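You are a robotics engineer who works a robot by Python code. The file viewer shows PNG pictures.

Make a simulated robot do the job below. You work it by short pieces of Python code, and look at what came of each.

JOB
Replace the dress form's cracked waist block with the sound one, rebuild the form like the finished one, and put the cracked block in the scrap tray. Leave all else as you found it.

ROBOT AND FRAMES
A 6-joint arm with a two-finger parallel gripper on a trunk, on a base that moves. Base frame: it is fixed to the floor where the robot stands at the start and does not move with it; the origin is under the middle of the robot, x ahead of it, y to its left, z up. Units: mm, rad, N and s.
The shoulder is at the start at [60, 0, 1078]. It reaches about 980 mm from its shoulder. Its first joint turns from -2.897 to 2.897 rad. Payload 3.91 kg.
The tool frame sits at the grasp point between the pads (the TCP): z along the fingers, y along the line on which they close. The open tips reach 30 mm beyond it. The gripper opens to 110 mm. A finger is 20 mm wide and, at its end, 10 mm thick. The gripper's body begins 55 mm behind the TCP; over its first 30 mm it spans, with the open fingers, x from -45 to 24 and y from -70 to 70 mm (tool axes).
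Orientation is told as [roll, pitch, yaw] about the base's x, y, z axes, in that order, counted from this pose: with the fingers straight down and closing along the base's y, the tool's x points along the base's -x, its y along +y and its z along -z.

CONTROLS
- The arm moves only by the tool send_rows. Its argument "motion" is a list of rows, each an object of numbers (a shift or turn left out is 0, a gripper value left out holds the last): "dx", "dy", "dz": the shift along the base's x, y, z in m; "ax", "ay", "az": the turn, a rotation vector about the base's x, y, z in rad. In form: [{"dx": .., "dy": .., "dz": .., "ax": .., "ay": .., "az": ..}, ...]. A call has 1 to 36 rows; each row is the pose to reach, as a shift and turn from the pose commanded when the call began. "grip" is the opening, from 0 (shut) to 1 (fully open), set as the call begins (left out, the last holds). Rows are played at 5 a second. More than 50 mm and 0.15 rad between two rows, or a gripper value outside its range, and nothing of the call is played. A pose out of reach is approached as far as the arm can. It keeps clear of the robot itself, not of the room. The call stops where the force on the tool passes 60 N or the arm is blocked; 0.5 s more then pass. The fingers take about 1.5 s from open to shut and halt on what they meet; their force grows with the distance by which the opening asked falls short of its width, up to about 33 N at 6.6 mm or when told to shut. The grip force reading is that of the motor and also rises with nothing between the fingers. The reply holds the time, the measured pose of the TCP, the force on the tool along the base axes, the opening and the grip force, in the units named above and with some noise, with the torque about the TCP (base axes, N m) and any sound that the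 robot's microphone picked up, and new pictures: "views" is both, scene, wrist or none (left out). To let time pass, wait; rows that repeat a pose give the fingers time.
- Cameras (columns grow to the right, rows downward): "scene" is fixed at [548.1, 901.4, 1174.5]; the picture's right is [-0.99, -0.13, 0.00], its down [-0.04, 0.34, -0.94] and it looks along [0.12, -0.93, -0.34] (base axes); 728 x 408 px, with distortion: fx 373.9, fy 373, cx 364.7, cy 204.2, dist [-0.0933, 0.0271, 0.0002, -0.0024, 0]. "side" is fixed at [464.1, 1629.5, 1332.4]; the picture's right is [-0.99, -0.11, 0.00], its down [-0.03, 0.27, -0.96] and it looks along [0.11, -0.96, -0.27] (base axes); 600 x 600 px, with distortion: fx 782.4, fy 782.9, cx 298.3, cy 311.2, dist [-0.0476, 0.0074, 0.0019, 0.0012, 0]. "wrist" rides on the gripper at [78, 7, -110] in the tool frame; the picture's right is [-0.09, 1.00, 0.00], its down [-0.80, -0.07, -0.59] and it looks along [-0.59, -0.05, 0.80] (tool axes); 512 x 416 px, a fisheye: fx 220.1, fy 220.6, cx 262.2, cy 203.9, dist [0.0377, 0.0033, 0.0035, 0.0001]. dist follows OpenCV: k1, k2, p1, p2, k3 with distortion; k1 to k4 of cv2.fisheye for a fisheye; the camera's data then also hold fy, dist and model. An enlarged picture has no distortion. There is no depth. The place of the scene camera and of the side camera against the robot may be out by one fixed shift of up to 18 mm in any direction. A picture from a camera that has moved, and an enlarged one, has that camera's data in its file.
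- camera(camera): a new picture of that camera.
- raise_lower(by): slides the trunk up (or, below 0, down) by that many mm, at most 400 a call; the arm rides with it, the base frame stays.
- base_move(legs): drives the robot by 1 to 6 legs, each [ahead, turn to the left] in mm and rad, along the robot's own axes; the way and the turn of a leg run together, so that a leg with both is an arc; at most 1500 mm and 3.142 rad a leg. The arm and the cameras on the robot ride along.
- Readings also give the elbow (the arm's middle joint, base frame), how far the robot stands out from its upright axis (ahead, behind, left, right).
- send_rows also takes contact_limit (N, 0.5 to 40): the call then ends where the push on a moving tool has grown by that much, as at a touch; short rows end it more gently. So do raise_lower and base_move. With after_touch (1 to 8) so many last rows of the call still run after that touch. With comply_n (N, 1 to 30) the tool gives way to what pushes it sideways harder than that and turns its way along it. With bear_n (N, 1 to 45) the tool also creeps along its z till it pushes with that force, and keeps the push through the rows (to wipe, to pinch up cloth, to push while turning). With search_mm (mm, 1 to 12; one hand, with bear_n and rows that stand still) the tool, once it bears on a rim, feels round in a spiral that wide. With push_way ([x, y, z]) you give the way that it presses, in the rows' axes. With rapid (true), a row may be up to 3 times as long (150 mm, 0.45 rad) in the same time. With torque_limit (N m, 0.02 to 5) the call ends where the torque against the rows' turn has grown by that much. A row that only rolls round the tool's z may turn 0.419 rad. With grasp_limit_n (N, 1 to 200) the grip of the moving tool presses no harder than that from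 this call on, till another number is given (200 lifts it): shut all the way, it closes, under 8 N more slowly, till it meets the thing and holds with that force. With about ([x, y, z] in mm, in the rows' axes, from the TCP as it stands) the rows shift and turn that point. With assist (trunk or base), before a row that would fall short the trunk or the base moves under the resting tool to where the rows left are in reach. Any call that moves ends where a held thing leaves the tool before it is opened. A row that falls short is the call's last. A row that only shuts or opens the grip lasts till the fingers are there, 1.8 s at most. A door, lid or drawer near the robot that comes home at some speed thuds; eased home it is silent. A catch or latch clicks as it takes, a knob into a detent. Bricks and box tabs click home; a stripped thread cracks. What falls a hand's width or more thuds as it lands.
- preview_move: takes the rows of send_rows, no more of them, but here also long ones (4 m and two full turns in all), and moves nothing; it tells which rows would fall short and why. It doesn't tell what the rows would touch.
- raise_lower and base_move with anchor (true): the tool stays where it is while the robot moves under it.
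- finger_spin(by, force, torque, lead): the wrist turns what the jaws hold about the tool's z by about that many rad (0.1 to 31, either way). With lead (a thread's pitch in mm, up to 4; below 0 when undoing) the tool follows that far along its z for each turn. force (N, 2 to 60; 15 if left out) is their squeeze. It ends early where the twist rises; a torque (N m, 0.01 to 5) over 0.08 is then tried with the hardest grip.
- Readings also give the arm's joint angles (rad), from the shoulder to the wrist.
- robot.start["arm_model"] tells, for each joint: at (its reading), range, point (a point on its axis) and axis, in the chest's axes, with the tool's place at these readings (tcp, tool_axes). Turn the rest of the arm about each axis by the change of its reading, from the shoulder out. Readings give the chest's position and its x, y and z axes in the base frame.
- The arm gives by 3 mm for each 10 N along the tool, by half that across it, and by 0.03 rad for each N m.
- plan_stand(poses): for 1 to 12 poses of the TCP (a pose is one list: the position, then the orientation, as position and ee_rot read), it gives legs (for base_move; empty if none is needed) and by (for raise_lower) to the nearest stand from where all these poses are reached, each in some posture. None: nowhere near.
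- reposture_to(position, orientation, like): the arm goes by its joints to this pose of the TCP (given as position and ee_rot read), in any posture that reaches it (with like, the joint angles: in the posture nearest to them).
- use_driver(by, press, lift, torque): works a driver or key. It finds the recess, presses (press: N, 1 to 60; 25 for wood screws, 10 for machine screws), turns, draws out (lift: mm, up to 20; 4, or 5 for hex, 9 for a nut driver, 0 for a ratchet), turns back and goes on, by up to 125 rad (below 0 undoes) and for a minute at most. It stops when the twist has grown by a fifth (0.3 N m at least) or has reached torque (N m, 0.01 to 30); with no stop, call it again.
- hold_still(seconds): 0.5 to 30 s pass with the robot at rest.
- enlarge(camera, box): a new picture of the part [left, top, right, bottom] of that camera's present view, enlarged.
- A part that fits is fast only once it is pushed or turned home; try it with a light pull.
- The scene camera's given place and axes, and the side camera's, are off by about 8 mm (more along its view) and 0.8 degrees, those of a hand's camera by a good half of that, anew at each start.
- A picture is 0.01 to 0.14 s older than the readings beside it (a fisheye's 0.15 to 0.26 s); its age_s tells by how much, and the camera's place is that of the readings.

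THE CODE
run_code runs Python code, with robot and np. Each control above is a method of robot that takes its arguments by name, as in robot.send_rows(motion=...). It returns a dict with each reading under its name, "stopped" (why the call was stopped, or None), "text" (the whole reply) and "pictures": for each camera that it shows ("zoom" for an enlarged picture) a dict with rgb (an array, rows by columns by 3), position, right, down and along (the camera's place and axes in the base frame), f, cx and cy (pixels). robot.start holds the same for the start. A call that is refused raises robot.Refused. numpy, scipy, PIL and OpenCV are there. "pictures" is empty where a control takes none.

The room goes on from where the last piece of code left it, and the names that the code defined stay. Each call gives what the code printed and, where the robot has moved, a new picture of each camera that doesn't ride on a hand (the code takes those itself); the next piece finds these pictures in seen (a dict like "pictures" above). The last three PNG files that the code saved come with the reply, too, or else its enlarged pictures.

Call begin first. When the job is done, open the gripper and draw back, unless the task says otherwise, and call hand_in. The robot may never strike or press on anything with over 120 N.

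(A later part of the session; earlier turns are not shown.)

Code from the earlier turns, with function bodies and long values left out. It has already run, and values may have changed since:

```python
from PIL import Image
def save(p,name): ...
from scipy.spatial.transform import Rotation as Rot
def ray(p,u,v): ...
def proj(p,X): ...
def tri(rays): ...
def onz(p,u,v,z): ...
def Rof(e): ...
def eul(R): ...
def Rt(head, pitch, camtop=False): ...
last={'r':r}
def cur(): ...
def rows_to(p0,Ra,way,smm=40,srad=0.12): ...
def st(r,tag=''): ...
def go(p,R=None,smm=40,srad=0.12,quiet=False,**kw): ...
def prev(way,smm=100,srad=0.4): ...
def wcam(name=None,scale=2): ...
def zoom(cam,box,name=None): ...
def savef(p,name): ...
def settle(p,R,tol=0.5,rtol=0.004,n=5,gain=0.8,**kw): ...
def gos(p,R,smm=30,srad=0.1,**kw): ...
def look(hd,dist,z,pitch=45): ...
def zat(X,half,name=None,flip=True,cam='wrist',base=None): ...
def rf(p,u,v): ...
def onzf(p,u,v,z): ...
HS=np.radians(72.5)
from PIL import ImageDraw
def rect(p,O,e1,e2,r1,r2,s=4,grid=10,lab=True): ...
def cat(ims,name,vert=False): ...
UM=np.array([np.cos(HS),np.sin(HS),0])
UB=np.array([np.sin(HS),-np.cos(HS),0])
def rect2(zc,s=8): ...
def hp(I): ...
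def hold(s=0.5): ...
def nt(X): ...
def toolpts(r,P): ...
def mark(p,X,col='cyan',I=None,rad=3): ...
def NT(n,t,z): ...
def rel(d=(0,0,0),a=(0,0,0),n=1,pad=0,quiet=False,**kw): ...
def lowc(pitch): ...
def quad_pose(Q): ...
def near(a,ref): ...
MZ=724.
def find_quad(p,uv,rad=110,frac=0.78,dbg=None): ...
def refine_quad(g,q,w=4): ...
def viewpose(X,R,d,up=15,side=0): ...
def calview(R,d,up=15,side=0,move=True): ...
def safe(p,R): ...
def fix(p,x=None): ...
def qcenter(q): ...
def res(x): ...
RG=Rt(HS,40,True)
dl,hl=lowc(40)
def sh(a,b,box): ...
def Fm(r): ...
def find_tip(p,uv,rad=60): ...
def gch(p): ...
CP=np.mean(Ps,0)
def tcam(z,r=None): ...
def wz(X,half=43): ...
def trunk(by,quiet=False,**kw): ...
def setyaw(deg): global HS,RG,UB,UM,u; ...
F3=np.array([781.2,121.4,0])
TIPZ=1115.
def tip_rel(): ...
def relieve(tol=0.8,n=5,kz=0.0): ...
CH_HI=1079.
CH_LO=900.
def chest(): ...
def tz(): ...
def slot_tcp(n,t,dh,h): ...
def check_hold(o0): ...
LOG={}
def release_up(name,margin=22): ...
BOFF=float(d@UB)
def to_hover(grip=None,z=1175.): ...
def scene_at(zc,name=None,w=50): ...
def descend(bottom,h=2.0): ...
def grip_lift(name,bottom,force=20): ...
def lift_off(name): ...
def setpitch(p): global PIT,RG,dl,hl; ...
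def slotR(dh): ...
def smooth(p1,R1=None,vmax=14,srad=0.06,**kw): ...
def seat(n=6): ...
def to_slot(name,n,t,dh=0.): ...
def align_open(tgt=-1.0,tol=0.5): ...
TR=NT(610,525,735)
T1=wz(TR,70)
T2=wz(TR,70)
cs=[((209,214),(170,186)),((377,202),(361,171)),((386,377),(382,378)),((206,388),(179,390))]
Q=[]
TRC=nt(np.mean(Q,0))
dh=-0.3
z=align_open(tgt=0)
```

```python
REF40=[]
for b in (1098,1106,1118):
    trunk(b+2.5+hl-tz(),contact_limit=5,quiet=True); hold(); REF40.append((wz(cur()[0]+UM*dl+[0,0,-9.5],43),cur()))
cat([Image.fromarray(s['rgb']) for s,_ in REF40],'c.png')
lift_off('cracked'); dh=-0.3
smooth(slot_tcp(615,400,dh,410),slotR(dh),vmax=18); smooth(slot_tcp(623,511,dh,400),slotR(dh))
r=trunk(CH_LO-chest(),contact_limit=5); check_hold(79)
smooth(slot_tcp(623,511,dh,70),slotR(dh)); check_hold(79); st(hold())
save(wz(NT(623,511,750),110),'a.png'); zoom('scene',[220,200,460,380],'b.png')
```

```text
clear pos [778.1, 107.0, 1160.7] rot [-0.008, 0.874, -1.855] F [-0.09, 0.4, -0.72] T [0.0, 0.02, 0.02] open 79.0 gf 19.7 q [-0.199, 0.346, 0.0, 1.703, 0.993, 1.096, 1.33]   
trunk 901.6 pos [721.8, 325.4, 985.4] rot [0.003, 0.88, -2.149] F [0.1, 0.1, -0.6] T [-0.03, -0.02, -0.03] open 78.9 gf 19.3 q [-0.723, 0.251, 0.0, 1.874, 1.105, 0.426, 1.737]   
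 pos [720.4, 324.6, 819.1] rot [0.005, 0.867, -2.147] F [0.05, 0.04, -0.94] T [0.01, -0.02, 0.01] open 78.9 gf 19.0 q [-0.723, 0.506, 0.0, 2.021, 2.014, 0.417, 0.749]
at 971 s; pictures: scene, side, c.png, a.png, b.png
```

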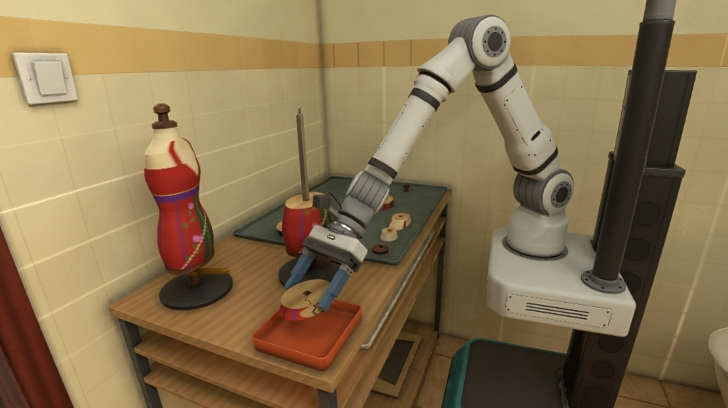

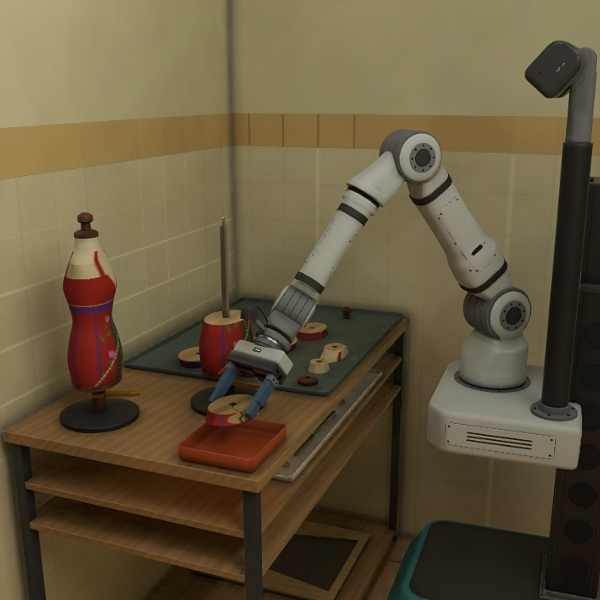

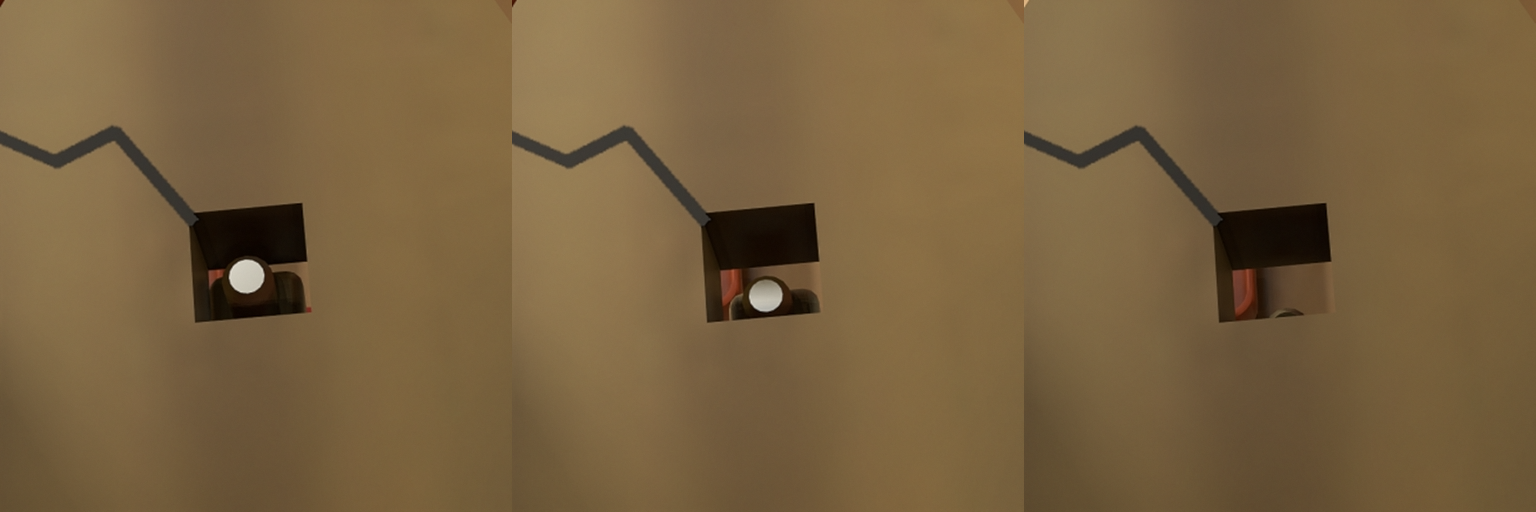

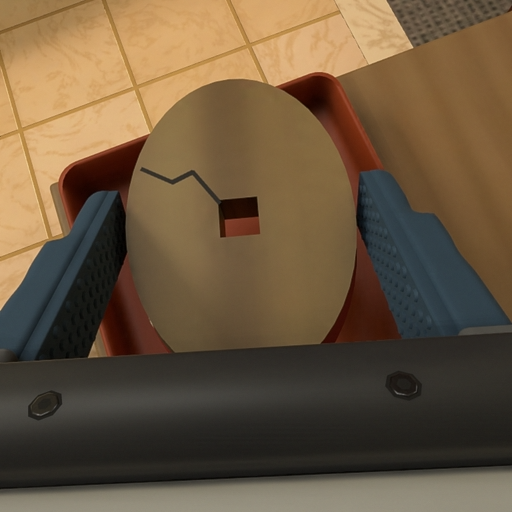

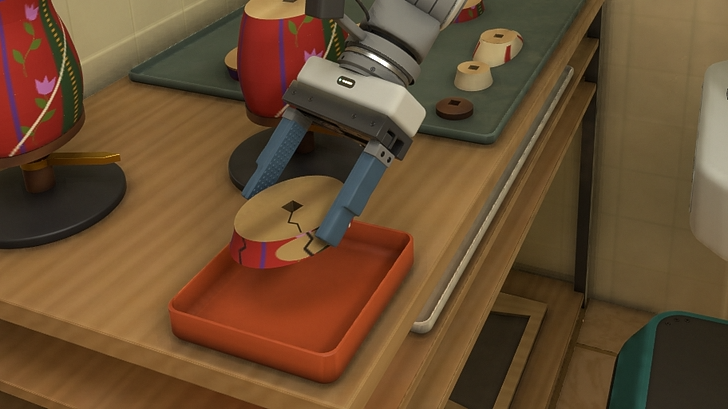

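```python
r=trunk(-52,contact_limit=2.5)
assert not r['stopped']
r=rel([0,0,-26],n=20,contact_limit=2.0); hold(); seat()
save(wz(NT(623,511,740),120),'a.png'); zoom('scene',[230,230,430,380],'b.png')
```

```text
trunk 850.2 pos [722.2, 325.7, 767.4] rot [0.005, 0.867, -2.147] F [-0.2, -0.4, 0.0] T [0.0, 0.0, 0.0] open 78.9 gf 19.1 q [-0.723, 0.508, 0.0, 2.019, 2.014, 0.417, 0.75]   
 pos [721.5, 324.8, 754.0] rot [-0.001, 0.87, -2.151] F [1.0, -0.4, 1.1] T [0.05, 0.02, 0.02] open 78.9 gf 18.7 q [-0.723, 0.536, 0.0, 2.026, 2.086, 0.435, 0.674] STOP stopped in row 14: the force on the tool changed by as much as was asked; the commanded pose now lies on the row's line, as far along as the tool got 
seated pos [722.4, 323.7, 752.6] rot [0.0, 0.871, -2.148] F [-0.1, -0.14, 0.92] T [0.07, 0.04, 0.02] open 78.9 gf 19.2 q [-0.721, 0.538, 0.0, 2.025, 2.075, 0.436, 0.679]
at 979 s; pictures: scene, side, a.png, b.png
```

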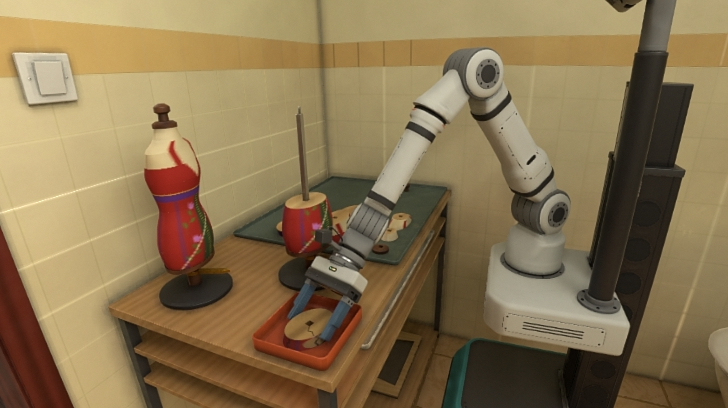

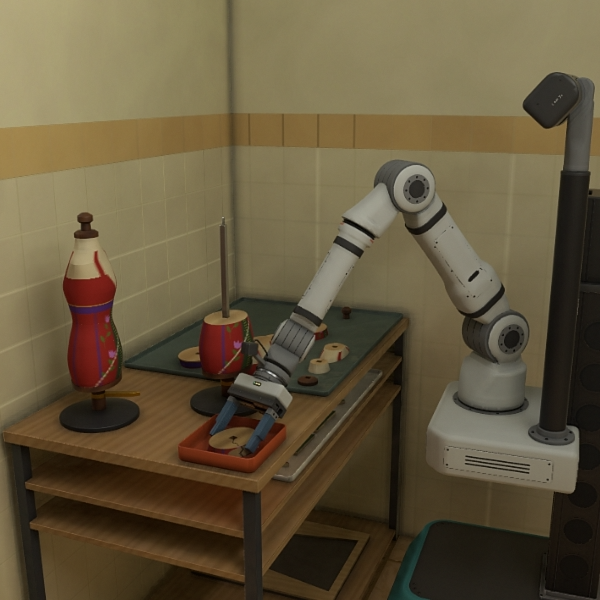

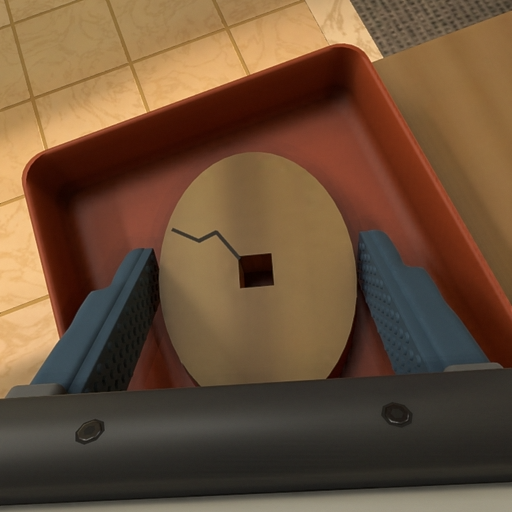

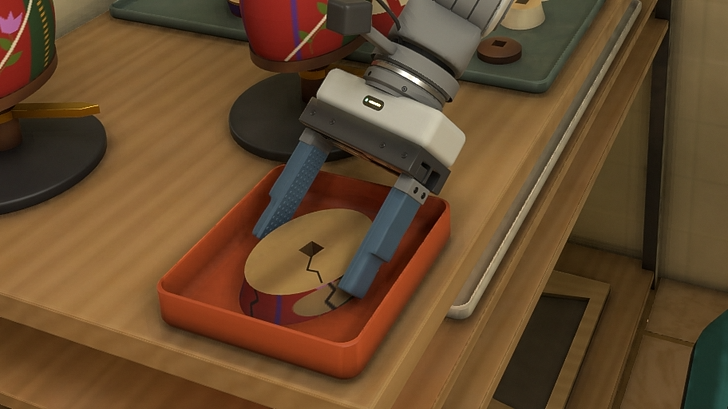

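```python
rel(n=1,pad=3,grip=0.85)
trunk(60,contact_limit=3); trunk(CH_HI-chest())
go(slot_tcp(623,480,dh,420),slotR(dh),quiet=True,smm=20)
go(NT(680,10,1170),RG,quiet=True,smm=25)
trunk(CH_LO-chest())
def hole(X,half=43):
    z=wz(X,half); q=find_quad(z,proj(z,X)[0]); c,a,L=quad_pose([onz(z,*x,X[2]) for x in q]); return c,a,L,z,q
def frame(h): return np.array([np.cos(h),np.sin(h),0]),np.array([np.sin(h),-np.cos(h),0])
def above(X,hd,opening,tgt=0.,hover=45):
    # X: hole centre on the top face
    um,ub=frame(hd); R=Rt(hd,PIT,True)
    P=X-um*(dl+tgt)-ub*BOFF; P[2]=X[2]+hl+hover
    r=go(P+[0,0,50],R,quiet=True,smm=25,grip=min(1,opening/110)); assert not r['stopped']
    r=go(P,R,quiet=True,smm=15); hold()
    c,a,L,z,q=hole(X); a=near(a,hd); print('hole',c,round(np.degrees(a),2),L)
    return c,a,z
def centre_on(X,hd,tgt=0.,tol=0.7,n=4):
    for i in range(n):
        hold(); c,a,L,z,q=hole(X); a=near(a,hd); um,ub=frame(a); d=c-cur()[0]
        e=np.array([d@ub-BOFF,d@um-dl-tgt]); w=Rot.from_matrix(Rt(a,PIT,True)@cur()[1].T).as_rotvec()
        print('err',e,'rot',np.round(w*1000),'size',round(L.mean(),2))
        assert abs(L.mean()-12.77)<0.6 and np.abs(e).max()<12
        if np.abs(e).max()<tol and np.abs(w).max()<0.008: break
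        rel((ub*e[0]+um*e[1])*0.8,a=w*0.7*(np.abs(w).max()>0.006),n=2,pad=2,quiet=True)
    return c,a,z
c,a,z=above(np.array([647.7,-362.3,743.5]),np.radians(71.7),100); save(z,'a.png')
zoom('scene',[230,230,430,380],'b.png')
```

```text
pos [722.5, 323.8, 752.3] rot [0.002, 0.866, -2.152] F [0.08, -0.06, 0.19] T [0.01, 0.0, 0.01] open 93.1 gf 0.1 q [-0.719, 0.538, 0.0, 2.023, 2.075, 0.436, 0.679]   
trunk 909.9 pos [720.8, 323.9, 813.5] rot [0.001, 0.868, -2.147] F [0.2, 0.3, 0.7] T [0.0, 0.01, 0.01] open 93.1 gf 0.2 q [-0.721, 0.536, 0.0, 2.025, 2.073, 0.435, 0.682]   
trunk 1078.2 pos [722.3, 325.0, 983.0] rot [-0.001, 0.867, -2.151] F [-0.3, 1.1, 0.1] T [-0.03, 0.04, 0.01] open 93.1 gf 0.1 q [-0.721, 0.536, 0.0, 2.023, 2.072, 0.435, 0.684]   
trunk 902.8 pos [659.1, -162.1, 990.5] rot [0.007, 0.874, -1.839] F [-0.3, 0.0, 0.1] T [0.0, -0.03, -0.02] open 93.1 gf 0.0 q [0.391, 0.288, 0.0, 1.81, 0.813, 1.473, 0.949]   
hole [ 648.75 -361.31  743.5 ] 71.7 [12.8  12.8  12.79 12.83]
at 1001 s; pictures: scene, side, a.png, b.png
```

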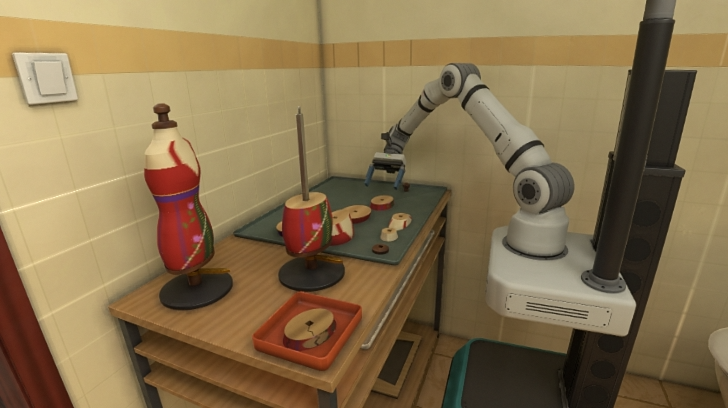

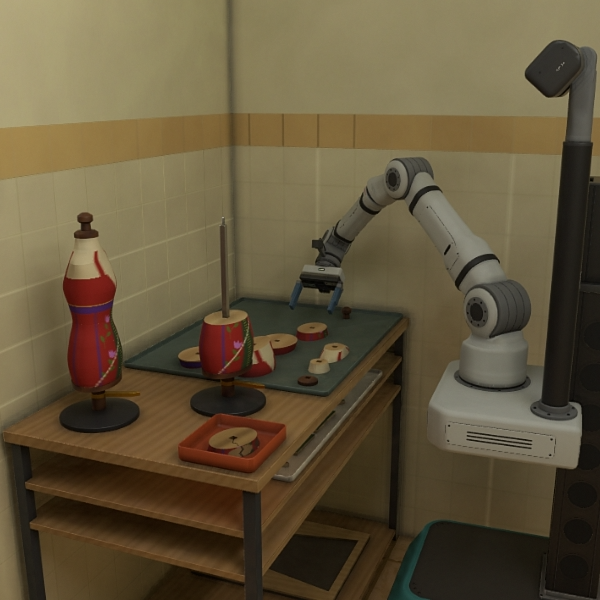

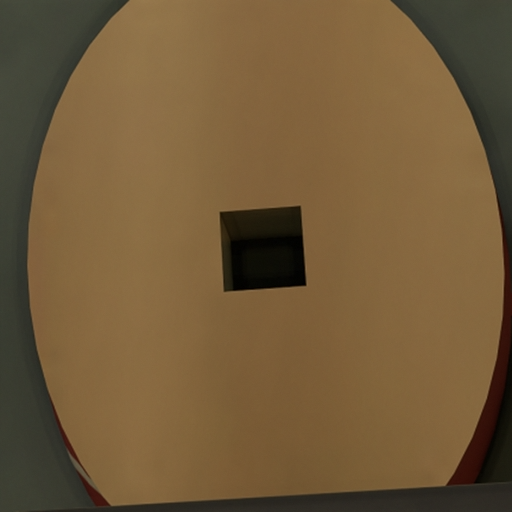

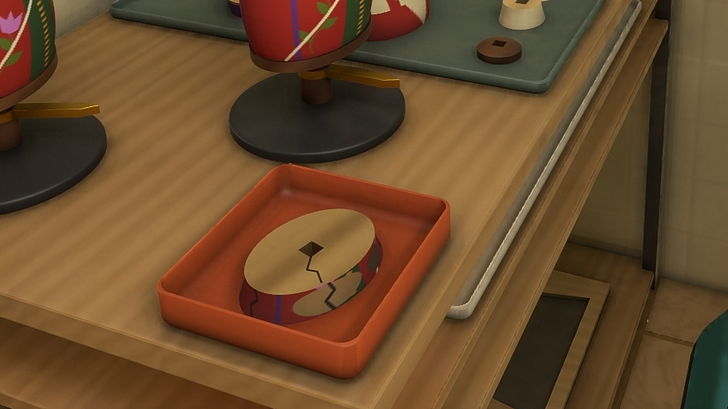

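```python
def pick(X,hd,h,tgt=0.,force=20,thick=20.):
    c,a,z=centre_on(X,hd,tgt,tol=1.0,n=3)
    r=trunk(MZ+hl+9-tz(),contact_limit=2.5,quiet=True); assert not r['stopped']
    c,a,z=centre_on(X,a,tgt,tol=0.8,n=3)
    if h<4:
        r=rel([0,0,-14],n=14,contact_limit=2.0,quiet=True); assert r['stopped']; r=hold(); st(r,'mat')
        rel([0,0,h+0.15*max(Fm(r)[2],0)],n=2,pad=2,quiet=True)
    else:
        rel([0,0,MZ+hl+h-tz()],n=2,pad=2,quiet=True)
    hold(); c,a,L,z0,q0=hole(X); d=c-cur()[0]; um,ub=frame(a); print('before grip',d@ub-BOFF,d@um-dl,d[2]+hl,L)
    r=rel(n=1,pad=6,grip=0.0,grasp_limit_n=force,quiet=True); st(r,'closed'); o0=r['opening']
    r=trunk(25,contact_limit=6,quiet=True); r=hold(); st(r,'up'); check_hold(o0)
    return inhand(thick-h,tgt)
def inhand(top_over_corner,tgt=0.):
    p,R=cur(); hd=np.arctan2(R[1,2],R[0,2]); um,ub=frame(hd)
    X=p+um*(dl+tgt)+ub*BOFF+[0,0,top_over_corner-hl]
    c,a,L,z,q=hole(X)
    cp=z['position']; s=12.77/L.mean(); c2=cp+(c-cp)*s
    d=c2-p; print('in hand: side %.2f along %.2f top over corner %.2f yaw %.2f'%(d@ub-BOFF,d@um-dl,d[2]+hl,np.degrees(near(a,hd)-hd)),L)
    return dict(loc=R.T@(c2-p),yaw=near(a,hd)-hd,z=z,q=q)
IH=pick(np.array([648.5,-361.5,743.7]),a,1.5)
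save(IH['z'],'a.png'); zat(cur()[0],32,'b.png',flip=False,cam='side')
```

```text
err [-1.8  -1.08] rot [-0. -3.  2.] size 12.79
err [-0.74  1.17] rot [-0. -3.  3.] size 12.76
err [-0.8   0.01] rot [-0. -3.  2.] size 12.75
err [-0.52  0.74] rot [-0. -3.  2.] size 12.76
 pos [643.7, -378.7, 750.5] rot [-0.002, 0.872, -1.894] F [0.2, 0.1, 1.5] T [0.0, -0.05, 0.0] open 100.1 gf 0.1 q [0.693, 0.82, 0.0, 1.45, 0.686, 1.489, 0.684] STOP stopped in row 13: the force on the tool changed by as much as was asked; the commanded pose now lies on the row's line, as far along as the tool got 
mat pos [644.0, -378.4, 751.9] rot [-0.002, 0.872, -1.894] F [-0.14, -0.02, 0.92] T [-0.01, -0.05, -0.01] open 100.1 gf 0.1 q [0.693, 0.819, 0.0, 1.454, 0.686, 1.487, 0.682]   
before grip -15.494207693305452 -18.818363166075628 18.444072721785957 [12.85 12.88 12.85 12.9 ]
closed pos [645.8, -379.0, 752.7] rot [-0.004, 0.872, -1.894] F [-0.21, -0.01, 0.38] T [-0.01, 0.0, 0.04] open 79.2 gf 19.6 q [0.691, 0.819, 0.0, 1.45, 0.686, 1.491, 0.686]   
up pos [645.6, -377.9, 777.2] rot [-0.004, 0.872, -1.896] F [-0.35, 0.06, -0.38] T [-0.02, 0.02, -0.05] open 79.2 gf 18.4 q [0.691, 0.815, 0.0, 1.452, 0.684, 1.492, 0.688]   
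in hand: side 0.13 along -0.04 top over corner 18.82 yaw -0.03 [12.78 12.82 12.79 12.82]
at 1019 s; pictures: scene, side, a.png, b.png
```

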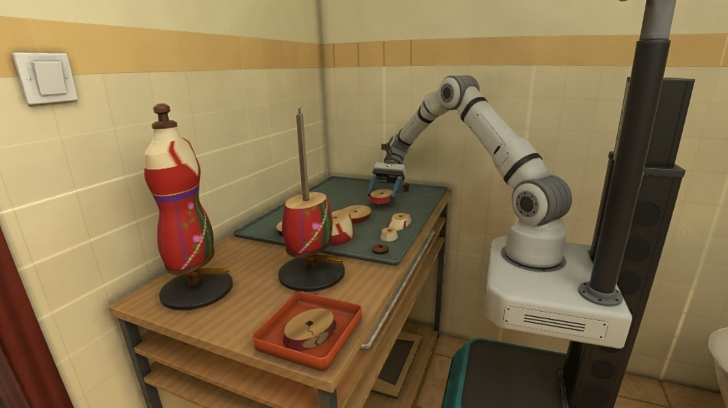

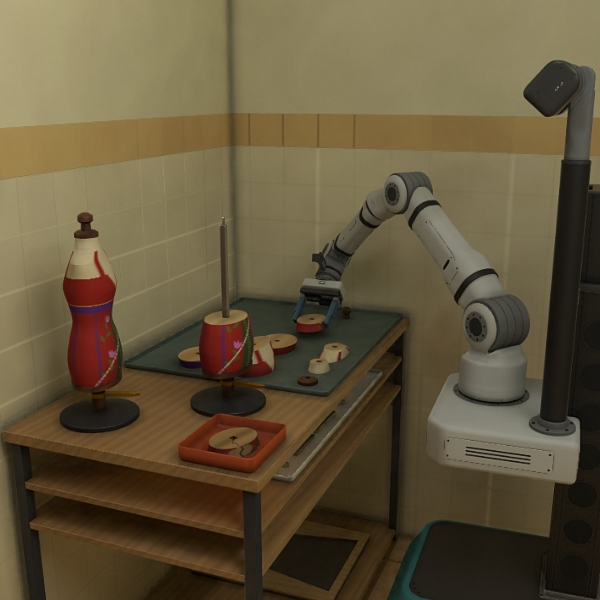

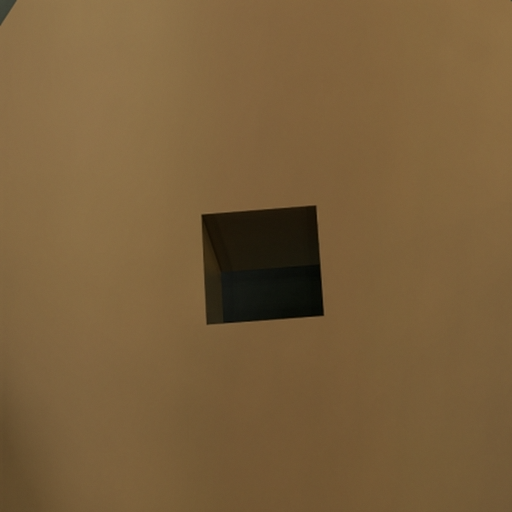

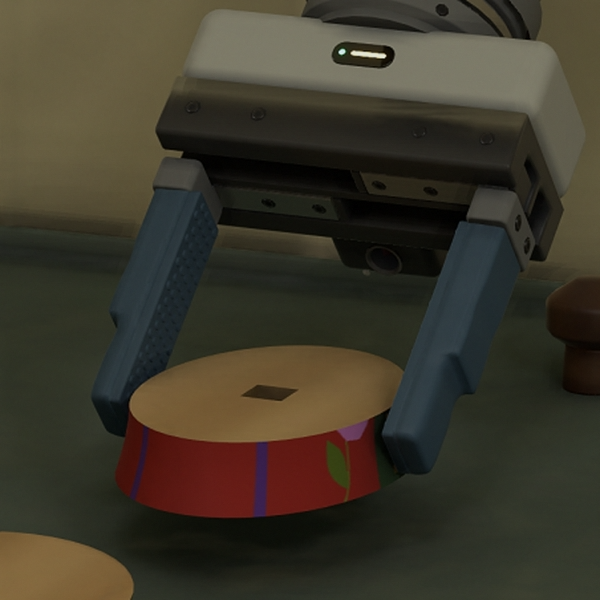

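```python
def holeW(): 
    p,R=cur(); return p+R@IH['loc']
def to_post(thick=20.):
    o0=last['r']['opening']; Rp=Rt(HS-IH['yaw'],PIT,True)
    p,_=cur()
    smooth([p[0],p[1],max(p[2],MZ+hl+115)]); check_hold(o0)
    smooth(NT(700,10,990),Rp,vmax=16); check_hold(o0)
    r=trunk(CH_HI-chest(),quiet=True,contact_limit=8); assert not r['stopped']
    P=F3+[0,0,1133+thick]-Rp@IH['loc']
    smooth(NT(700,10,P[2]),Rp); smooth(P,Rp,vmax=16); check_hold(o0)
    for i in range(3):
        hold(); w=Rot.from_matrix(Rp@cur()[1].T).as_rotvec(); cam=fix(robot.camera(camera='wrist')['pictures']['wrist'])
        p2=cam['position']-cur()[1]@CP; e=P-(cur()[0]+p2)/2; print('pos err',e,'rot',np.round(w*1000))
        if np.abs(e[:2]).max()<1.0 and np.abs(w).max()<0.007: break
        rel(e*0.7,a=w*0.7*(np.abs(w).max()>0.005),n=2,pad=2,quiet=True)
    return Rp
def bottomz(thick=20.): return holeW()[2]-thick
def look_stud(thick=20.):
    hold(); X=holeW(); z=wz(X)
    t,s,rr=find_tip(z,proj(z,[X[0],X[1],TIPZ])[0],40); P=onz(z,*t,TIPZ); d=P-X
    I=mark(z,[X,X-[0,0,thick],[X[0],X[1],TIPZ]]); ImageDraw.Draw(I).ellipse([t[0]-rr,t[1]-rr,t[0]+rr,t[1]+rr],outline='red'); 
    e=np.array([d@UB,d@UM]); print('stud off',e,'score',round(float(s)),rr,'bottom',round(bottomz(thick),1),'F',Fm(last['r']))
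    return e,s,I
Rp=to_post()
zoom('scene',[250,60,360,130],'b.png')
r=trunk(1105-bottomz(),contact_limit=2)
e,s,I=look_stud(); I.save('a.png')
```

```text
pos err [-0.33 -0.09 -0.01] rot [-0. -1.  0.]
trunk 1056.2 pos [778.0, 105.5, 1133.1] rot [-0.001, 0.873, -1.849] F [-0.1, 1.1, -0.8] T [-0.02, 0.0, 0.03] open 79.2 gf 18.6 q [-0.199, 0.358, 0.0, 1.738, 1.014, 1.066, 1.283]   
stud off [0.58 1.39] score 84 18 bottom 1105.1 F [-0.22 -0.05 -0.29]
at 1051 s; pictures: scene, side, b.png, a.png
```

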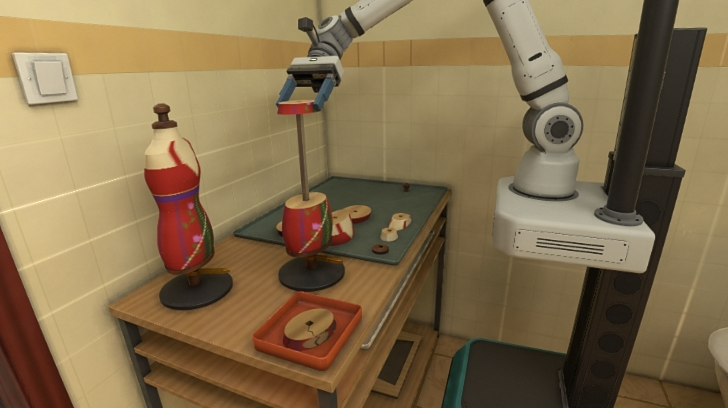

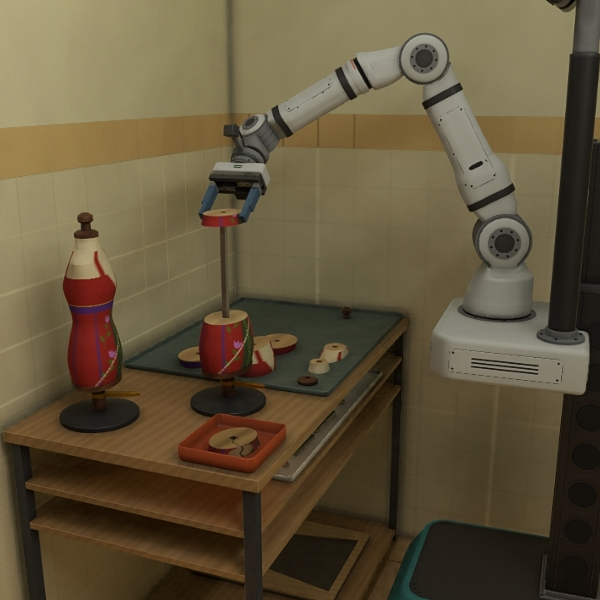

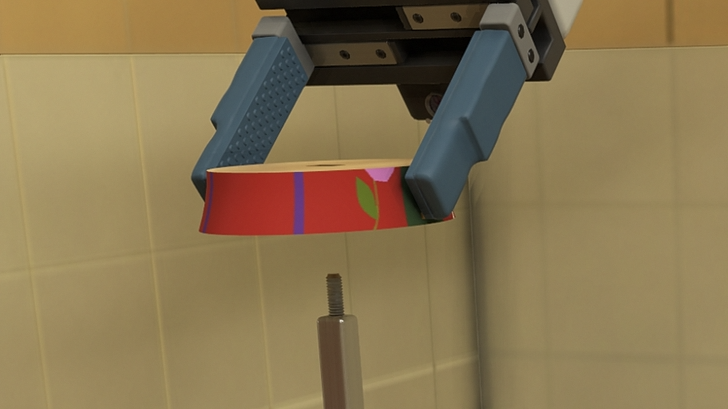

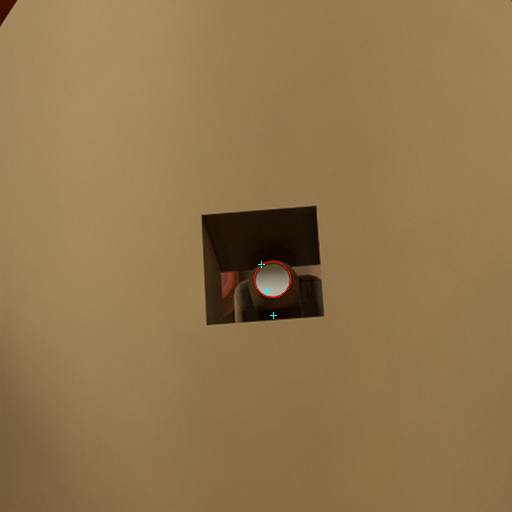

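```python
for z,(p,R) in REF40[:2]:
    q=refine_quad(gch(z),np.array([(190,213),(302,203),(311,312),(195,322.)]),w=3)
    zt=p[2]-hl+17.7; c,a,L=quad_pose([onz(z,*x,zt) for x in q]); t,s,rr=find_tip(z,(250,285),30); d=onz(z,*t,TIPZ)-c; print(d@UB,d@UM,L)
def centre_stud(thick=20.,tol=0.45):
    for i in range(5):
        e,s,I=look_stud(thick); assert s>45 and np.abs(e).max()<3.6
        if np.abs(e).max()<tol: break
        rel((UB*e[0]+UM*e[1])*0.7,n=2,pad=2,quiet=True)
    return I
centre_stud().save('a.png')
r=trunk(1085-bottomz(),contact_limit=2.5); r=hold(); st(r); print(bottomz())
zoom('scene',[250,75,360,145],'b.png')
```

```text
-0.4849370872814866 -0.2982475714265329 [13.05 12.81 12.01 12.77]
-0.22168743288134682 -0.6745822908487676 [13.05 12.81 12.07 12.77]
stud off [0.57 1.38] score 85 18 bottom 1105.1 F [ 0.14 -0.02 -0.56]
stud off [ 0.85 -0.17] score 129 18 bottom 1104.4 F [-0.01 -0.07 -0.53]
stud off [-0.2   0.74] score 123 18 bottom 1104.9 F [-0.07  0.1  -0.67]
stud off [-0.02 -0.24] score 119 18 bottom 1105.9 F [-0.17  0.12 -0.64]
trunk 1033.3 pos [778.2, 107.1, 1111.7] rot [-0.003, 0.873, -1.85] F [0.1, 0.1, -1.1] T [-0.05, 0.01, 0.01] open 79.2 gf 18.7 q [-0.201, 0.358, 0.0, 1.731, 1.011, 1.068, 1.29]   
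 pos [778.2, 107.1, 1111.5] rot [-0.001, 0.873, -1.849] F [0.18, 0.24, -0.62] T [0.0, -0.03, 0.01] open 79.2 gf 19.0 q [-0.201, 0.36, 0.0, 1.731, 1.012, 1.068, 1.29]   
1083.3950654163364
at 1058 s; pictures: scene, side, a.png, b.png
```

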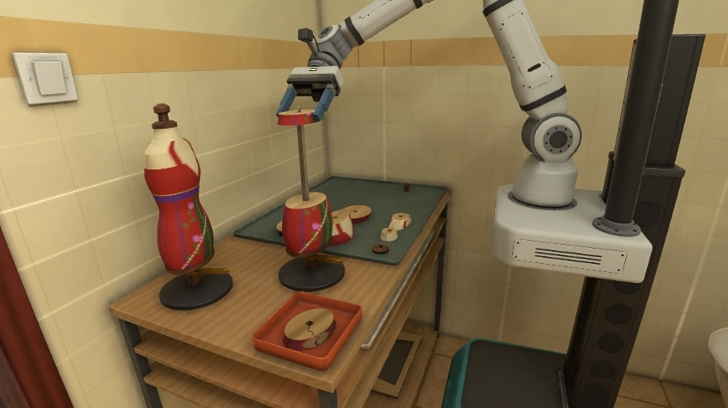

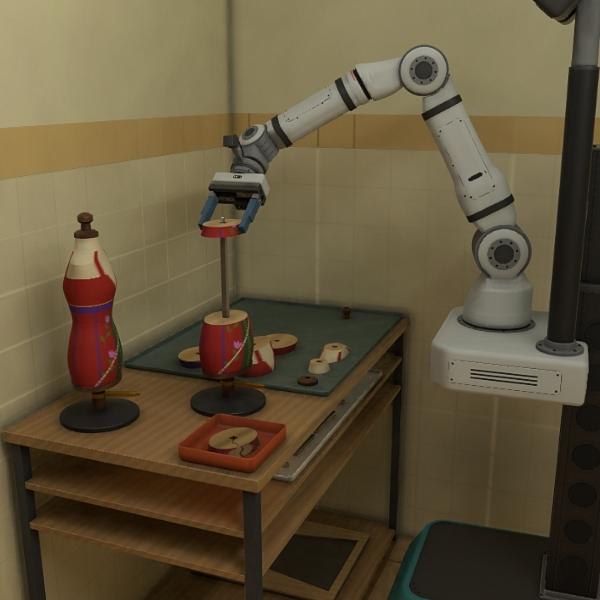

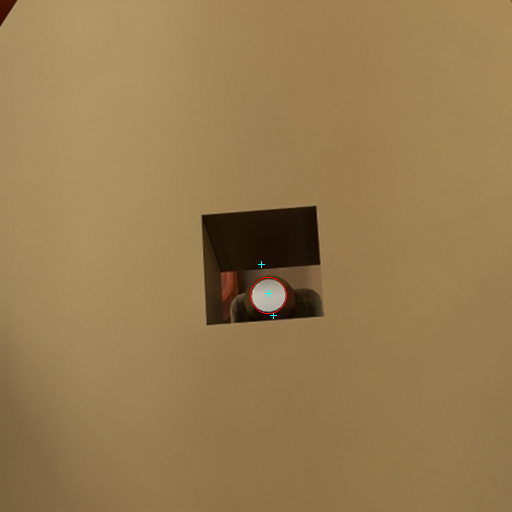

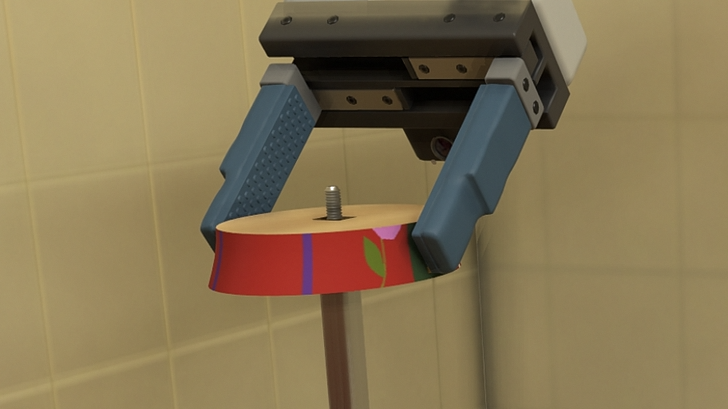

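```python
def slide_down(seatz,thick=20.):
    o0=last['r']['opening']
    for i in range(6):
        r=trunk(seatz+6-bottomz(thick),contact_limit=3,quiet=True)
        if not r['stopped']: break
        relieve()
    assert abs(bottomz(thick)-seatz-6)<3; check_hold(o0)
    r=hold(); st(r,'near seat')
    r=trunk(-11,contact_limit=2.0,quiet=True); assert r['stopped']; hold(); seat(); print('bottom at',bottomz(thick),'expected',seatz)
    assert abs(bottomz(thick)-seatz)<3
def let_go():
    o0=last['r']['opening']
    rel(n=1,pad=3,grip=float(min(1,(o0+20)/110)),quiet=True)
    r=trunk(1175-tz(),contact_limit=4,quiet=True); assert not r['stopped']
slide_down(908); let_go()
scene_at(915,'a.png'); zoom('side',[185,290,275,380],'b.png')
```

```text
near seat pos [778.9, 106.6, 941.5] rot [-0.001, 0.873, -1.849] F [0.22, 0.02, -0.76] T [0.01, -0.03, -0.01] open 79.1 gf 18.2 q [-0.201, 0.36, 0.0, 1.733, 1.012, 1.066, 1.288]   
trunk 859.6 pos [778.1, 107.0, 936.4] rot [0.001, 0.873, -1.849] F [-0.6, 0.3, 0.7] T [0.08, 0.0, 0.02] open 79.1 gf 18.4 q [-0.201, 0.36, 0.0, 1.731, 1.012, 1.068, 1.288] STOP the force on the tool changed by as much as was asked; the commanded pose is now the measured one 
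seated pos [778.2, 107.1, 936.4] rot [-0.001, 0.873, -1.849] F [-0.05, -0.25, 0.21] T [-0.01, -0.01, 0.01] open 79.1 gf 18.6 q [-0.201, 0.36, 0.0, 1.73, 1.011, 1.068, 1.29]   
bottom at 908.2950654163362 expected 908
at 1088 s; pictures: scene, side, a.png, b.png
```

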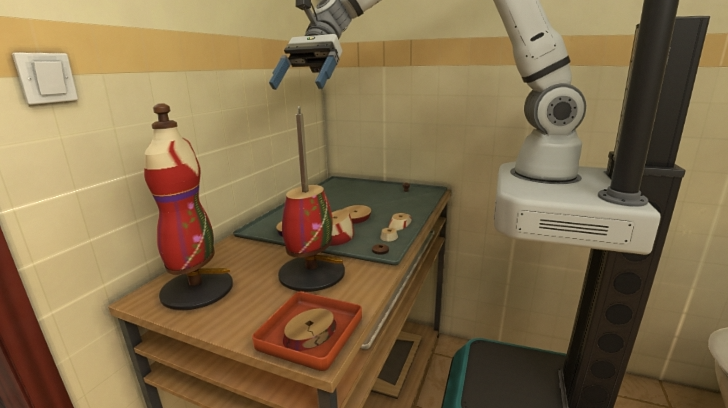

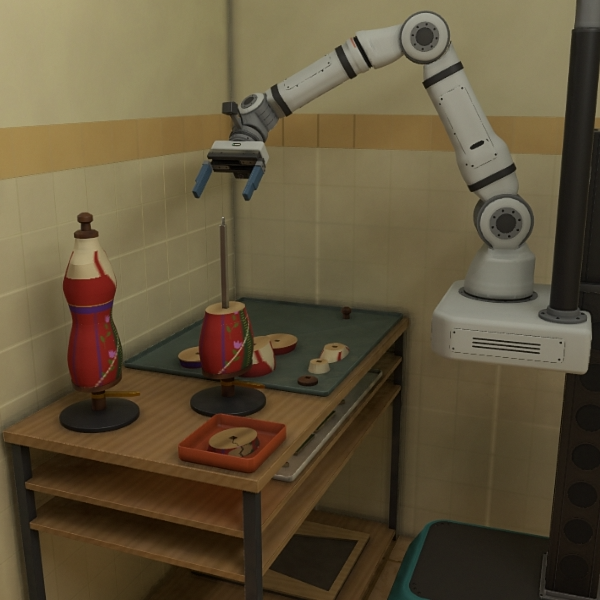

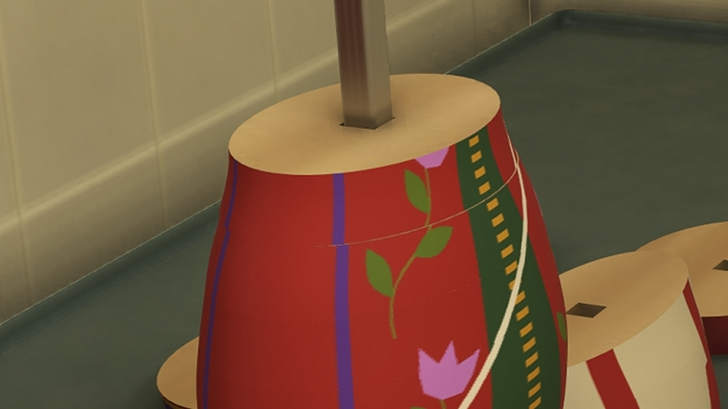

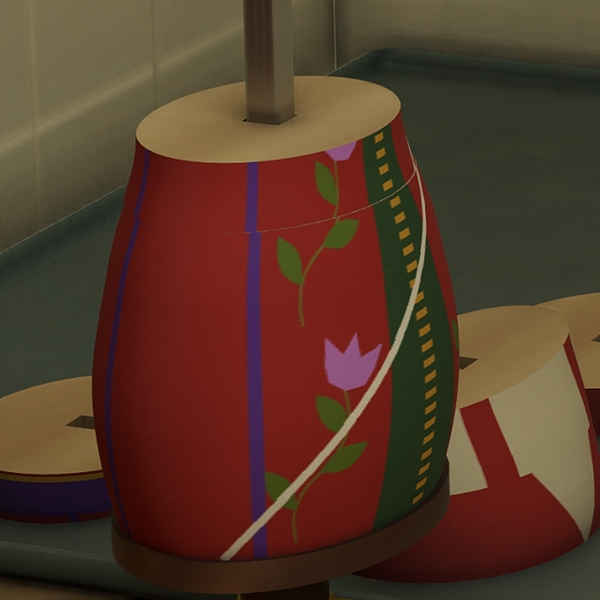

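```python
def fetch(name,h,opening,tgt=0.,force=20,thick=20.):
    global IH
    n,t,dh=LOG[name]['slot']; p,R=LOG[name]['down']; hd=np.arctan2(R[1,2],R[0,2]); um,ub=frame(hd)
    X=p+um*(dl+tgt)+ub*BOFF; X[2]=MZ+thick-0.3
    r=go(NT(700,10,max(tz(),1165)),RG,quiet=True,smm=25); assert not r['stopped']
    trunk(CH_LO-chest(),quiet=True)
    c,a,z=above(X,hd,opening,tgt)
    IH=pick(c,a,h,tgt,force,thick)
def pick(X,hd,h,tgt=0.,force=20,thick=20.):
    c,a,z=centre_on(X,hd,tgt,tol=1.0,n=3)
    r=trunk(MZ+hl+max(9,h+2)-tz(),contact_limit=2.5,quiet=True); assert not r['stopped']
    c,a,z=centre_on(X,a,tgt,tol=0.8,n=3)
    if h<4:
        r=rel([0,0,-14],n=14,contact_limit=2.0,quiet=True); assert r['stopped']; r=hold(); st(r,'mat')
        rel([0,0,h+0.15*max(Fm(r)[2],0)],n=2,pad=2,quiet=True)
    else:
        rel([0,0,MZ+hl+h-tz()],n=2,pad=2,quiet=True)
    r=rel(n=1,pad=6,grip=0.0,grasp_limit_n=force,quiet=True); st(r,'closed'); o0=r['opening']
    r=trunk(25,contact_limit=6,quiet=True); r=hold(); st(r,'up'); check_hold(o0)
    return inhand(thick-h,tgt)
fetch('b928',6.5,100)
Rp=to_post(); r=trunk(1105-bottomz(),contact_limit=2,quiet=True); assert not r['stopped']
centre_stud().save('a.png'); zoom('scene',[250,70,360,140],'b.png')
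```

```text
hole [ 863.86 -270.38  743.7 ] 74.41 [12.75 12.77 12.74 12.79]
err [0.56 0.19] rot [ 1. -0. 16.] size 12.76
err [-0.92 -0.11] rot [-1. -2.  7.] size 12.77
err [-0.65  0.42] rot [-1. -2.  7.] size 12.91
closed pos [860.9, -285.5, 758.4] rot [-0.003, 0.873, -1.85] F [-0.22, 0.04, 0.48] T [0.03, 0.02, 0.01] open 77.5 gf 19.5 q [0.367, 1.079, 0.0, 0.902, 0.815, 1.536, 1.056]   
up pos [860.7, -285.3, 782.1] rot [-0.003, 0.873, -1.85] F [-0.45, -0.07, -0.92] T [-0.01, 0.01, 0.03] open 77.5 gf 19.2 q [0.367, 1.08, 0.0, 0.901, 0.813, 1.538, 1.058]   
in hand: side 0.23 along 0.29 top over corner 14.04 yaw 0.36 [12.8  12.85 12.8  12.82]
pos err [ 1.5  -1.92 -0.12] rot [-0.  7.  3.]
pos err [ 0.23 -0.15  1.39] rot [ 2. -1.  6.]
stud off [-0.13  0.4 ] score 88 16 bottom 1106.3 F [-0.06 -0.01 -0.73]
at 1142 s; pictures: scene, side, a.png, b.png
```

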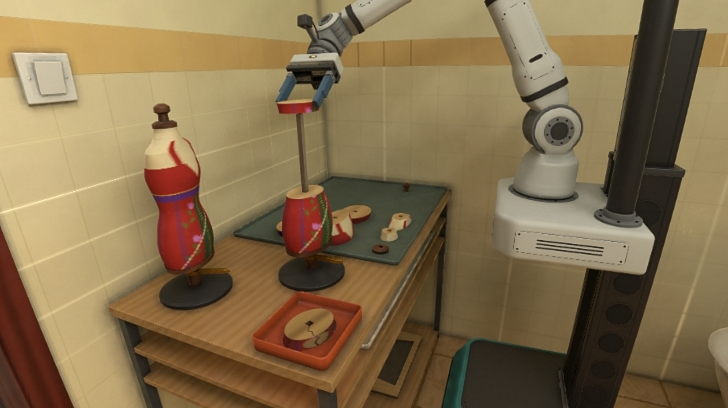

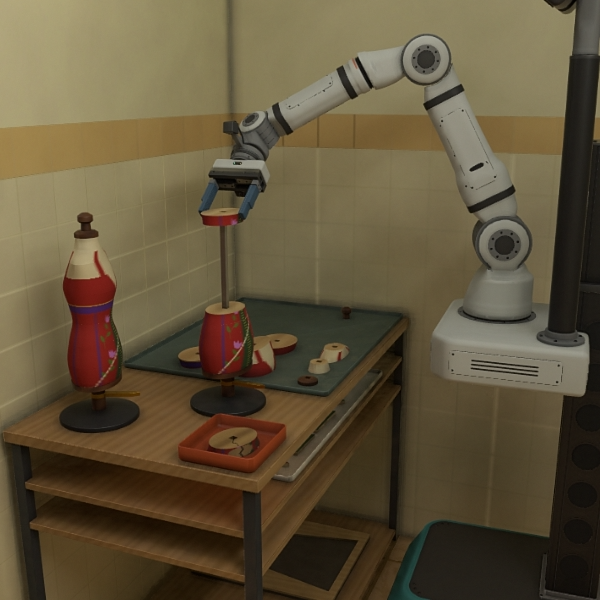

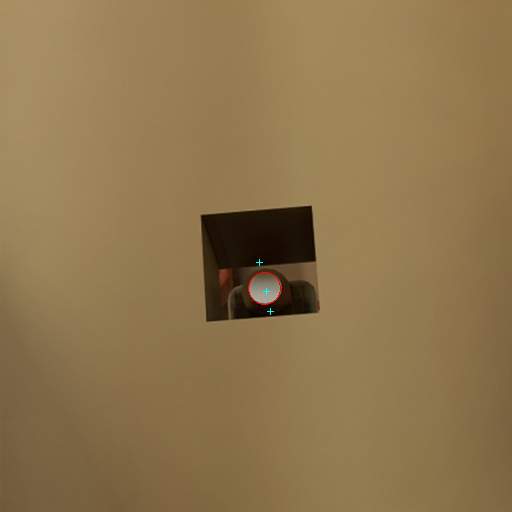

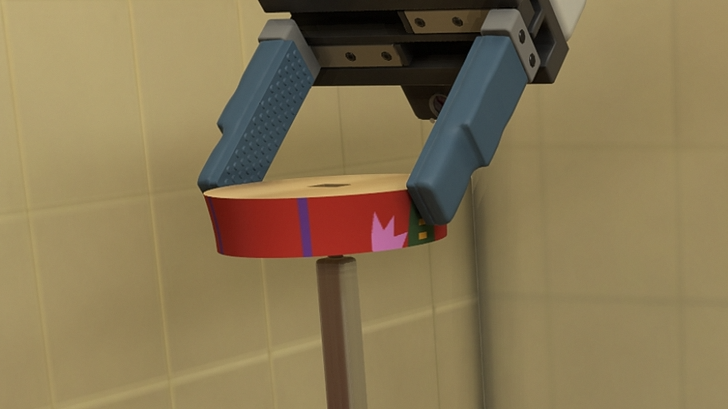

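```python
def enter(thick=20.):
    r=trunk(1085-bottomz(thick),contact_limit=2.5,quiet=True); assert not r['stopped']; relieve()
enter(); slide_down(928); let_go(); scene_at(930,'c.png')
fetch('b948',6.5,108)
Rp=to_post(); r=trunk(1105-bottomz(),contact_limit=2,quiet=True); assert not r['stopped']
centre_stud().save('a.png'); zoom('scene',[250,70,360,140],'b.png')
```

```text
relieved pos [777.1, 105.9, 1118.2] rot [-0.001, 0.87, -1.861] F [-0.23, -0.26, -0.57] T [-0.03, 0.01, -0.01] open 77.5 gf 19.6 q [-0.201, 0.347, 0.0, 1.723, 1.002, 1.075, 1.314]   
near seat pos [777.9, 106.0, 965.3] rot [-0.001, 0.87, -1.861] F [0.13, 0.01, -0.29] T [-0.05, 0.03, -0.01] open 77.5 gf 19.3 q [-0.201, 0.347, 0.0, 1.723, 1.0, 1.075, 1.314]   
trunk 876.5 pos [776.3, 105.8, 962.0] rot [-0.001, 0.874, -1.858] F [0.7, 0.5, 1.3] T [0.03, -0.1, -0.01] open 77.5 gf 19.7 q [-0.201, 0.349, 0.0, 1.724, 1.004, 1.072, 1.309] STOP the force on the tool changed by as much as was asked; the commanded pose is now the measured one 
seated pos [776.5, 105.9, 962.1] rot [-0.001, 0.871, -1.859] F [-0.35, -0.14, 0.08] T [-0.02, -0.01, 0.01] open 77.5 gf 19.5 q [-0.201, 0.349, 0.0, 1.723, 1.002, 1.073, 1.312]   
bottom at 929.1576553150649 expected 928
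hole [ 902.76 -123.76  743.7 ] 74.76 [12.79 12.8  12.78 12.85]
err [-2.26  1.88] rot [ 1.  4. 11.] size 12.79
err [-0.11  0.6 ] rot [ 1. -6.  4.] size 12.79
err [-0.68  1.43] rot [ 1. -6.  4.] size 12.92
err [ 0.86 -0.56] rot [ 1. -6.  4.] size 12.75
err [0.11 0.49] rot [ 1. -6.  4.] size 12.78
closed pos [899.8, -138.4, 757.8] rot [-0.01, 0.87, -1.847] F [0.06, 0.06, 0.22] T [0.0, -0.02, -0.01] open 87.3 gf 19.1 q [0.155, 0.974, 0.0, 1.115, 0.895, 1.333, 1.098]   
up pos [899.9, -138.6, 782.8] rot [-0.01, 0.87, -1.847] F [-0.13, -0.58, -0.48] T [0.01, -0.02, 0.02] open 87.3 gf 18.8 q [0.157, 0.965, 0.0, 1.115, 0.894, 1.339, 1.105]   
in hand: side 0.20 along 0.27 top over corner 14.18 yaw 0.13 [12.82 12.86 12.81 12.85]
pos err [-0.17  1.    2.75] rot [-4. -2.  7.]
stud off [-0.4   0.68] score 65 16 bottom 1106.0 F [ 0.2   0.25 -1.01]
stud off [-0.37  0.73] score 61 16 bottom 1106.0 F [ 0.08 -0.23 -0.61]
stud off [-0.56  0.59] score 79 16 bottom 1105.5 F [ 0.28 -0.22 -0.89]
stud off [-0.49 -0.36] score 87 16 bottom 1106.6 F [-0.12 -0.68 -0.67]
stud off [ 0.23 -0.02] score 79 16 bottom 1107.5 F [-0.04 -0.08 -0.93]
at 1234 s; pictures: scene, side, c.png, a.png, b.png
```

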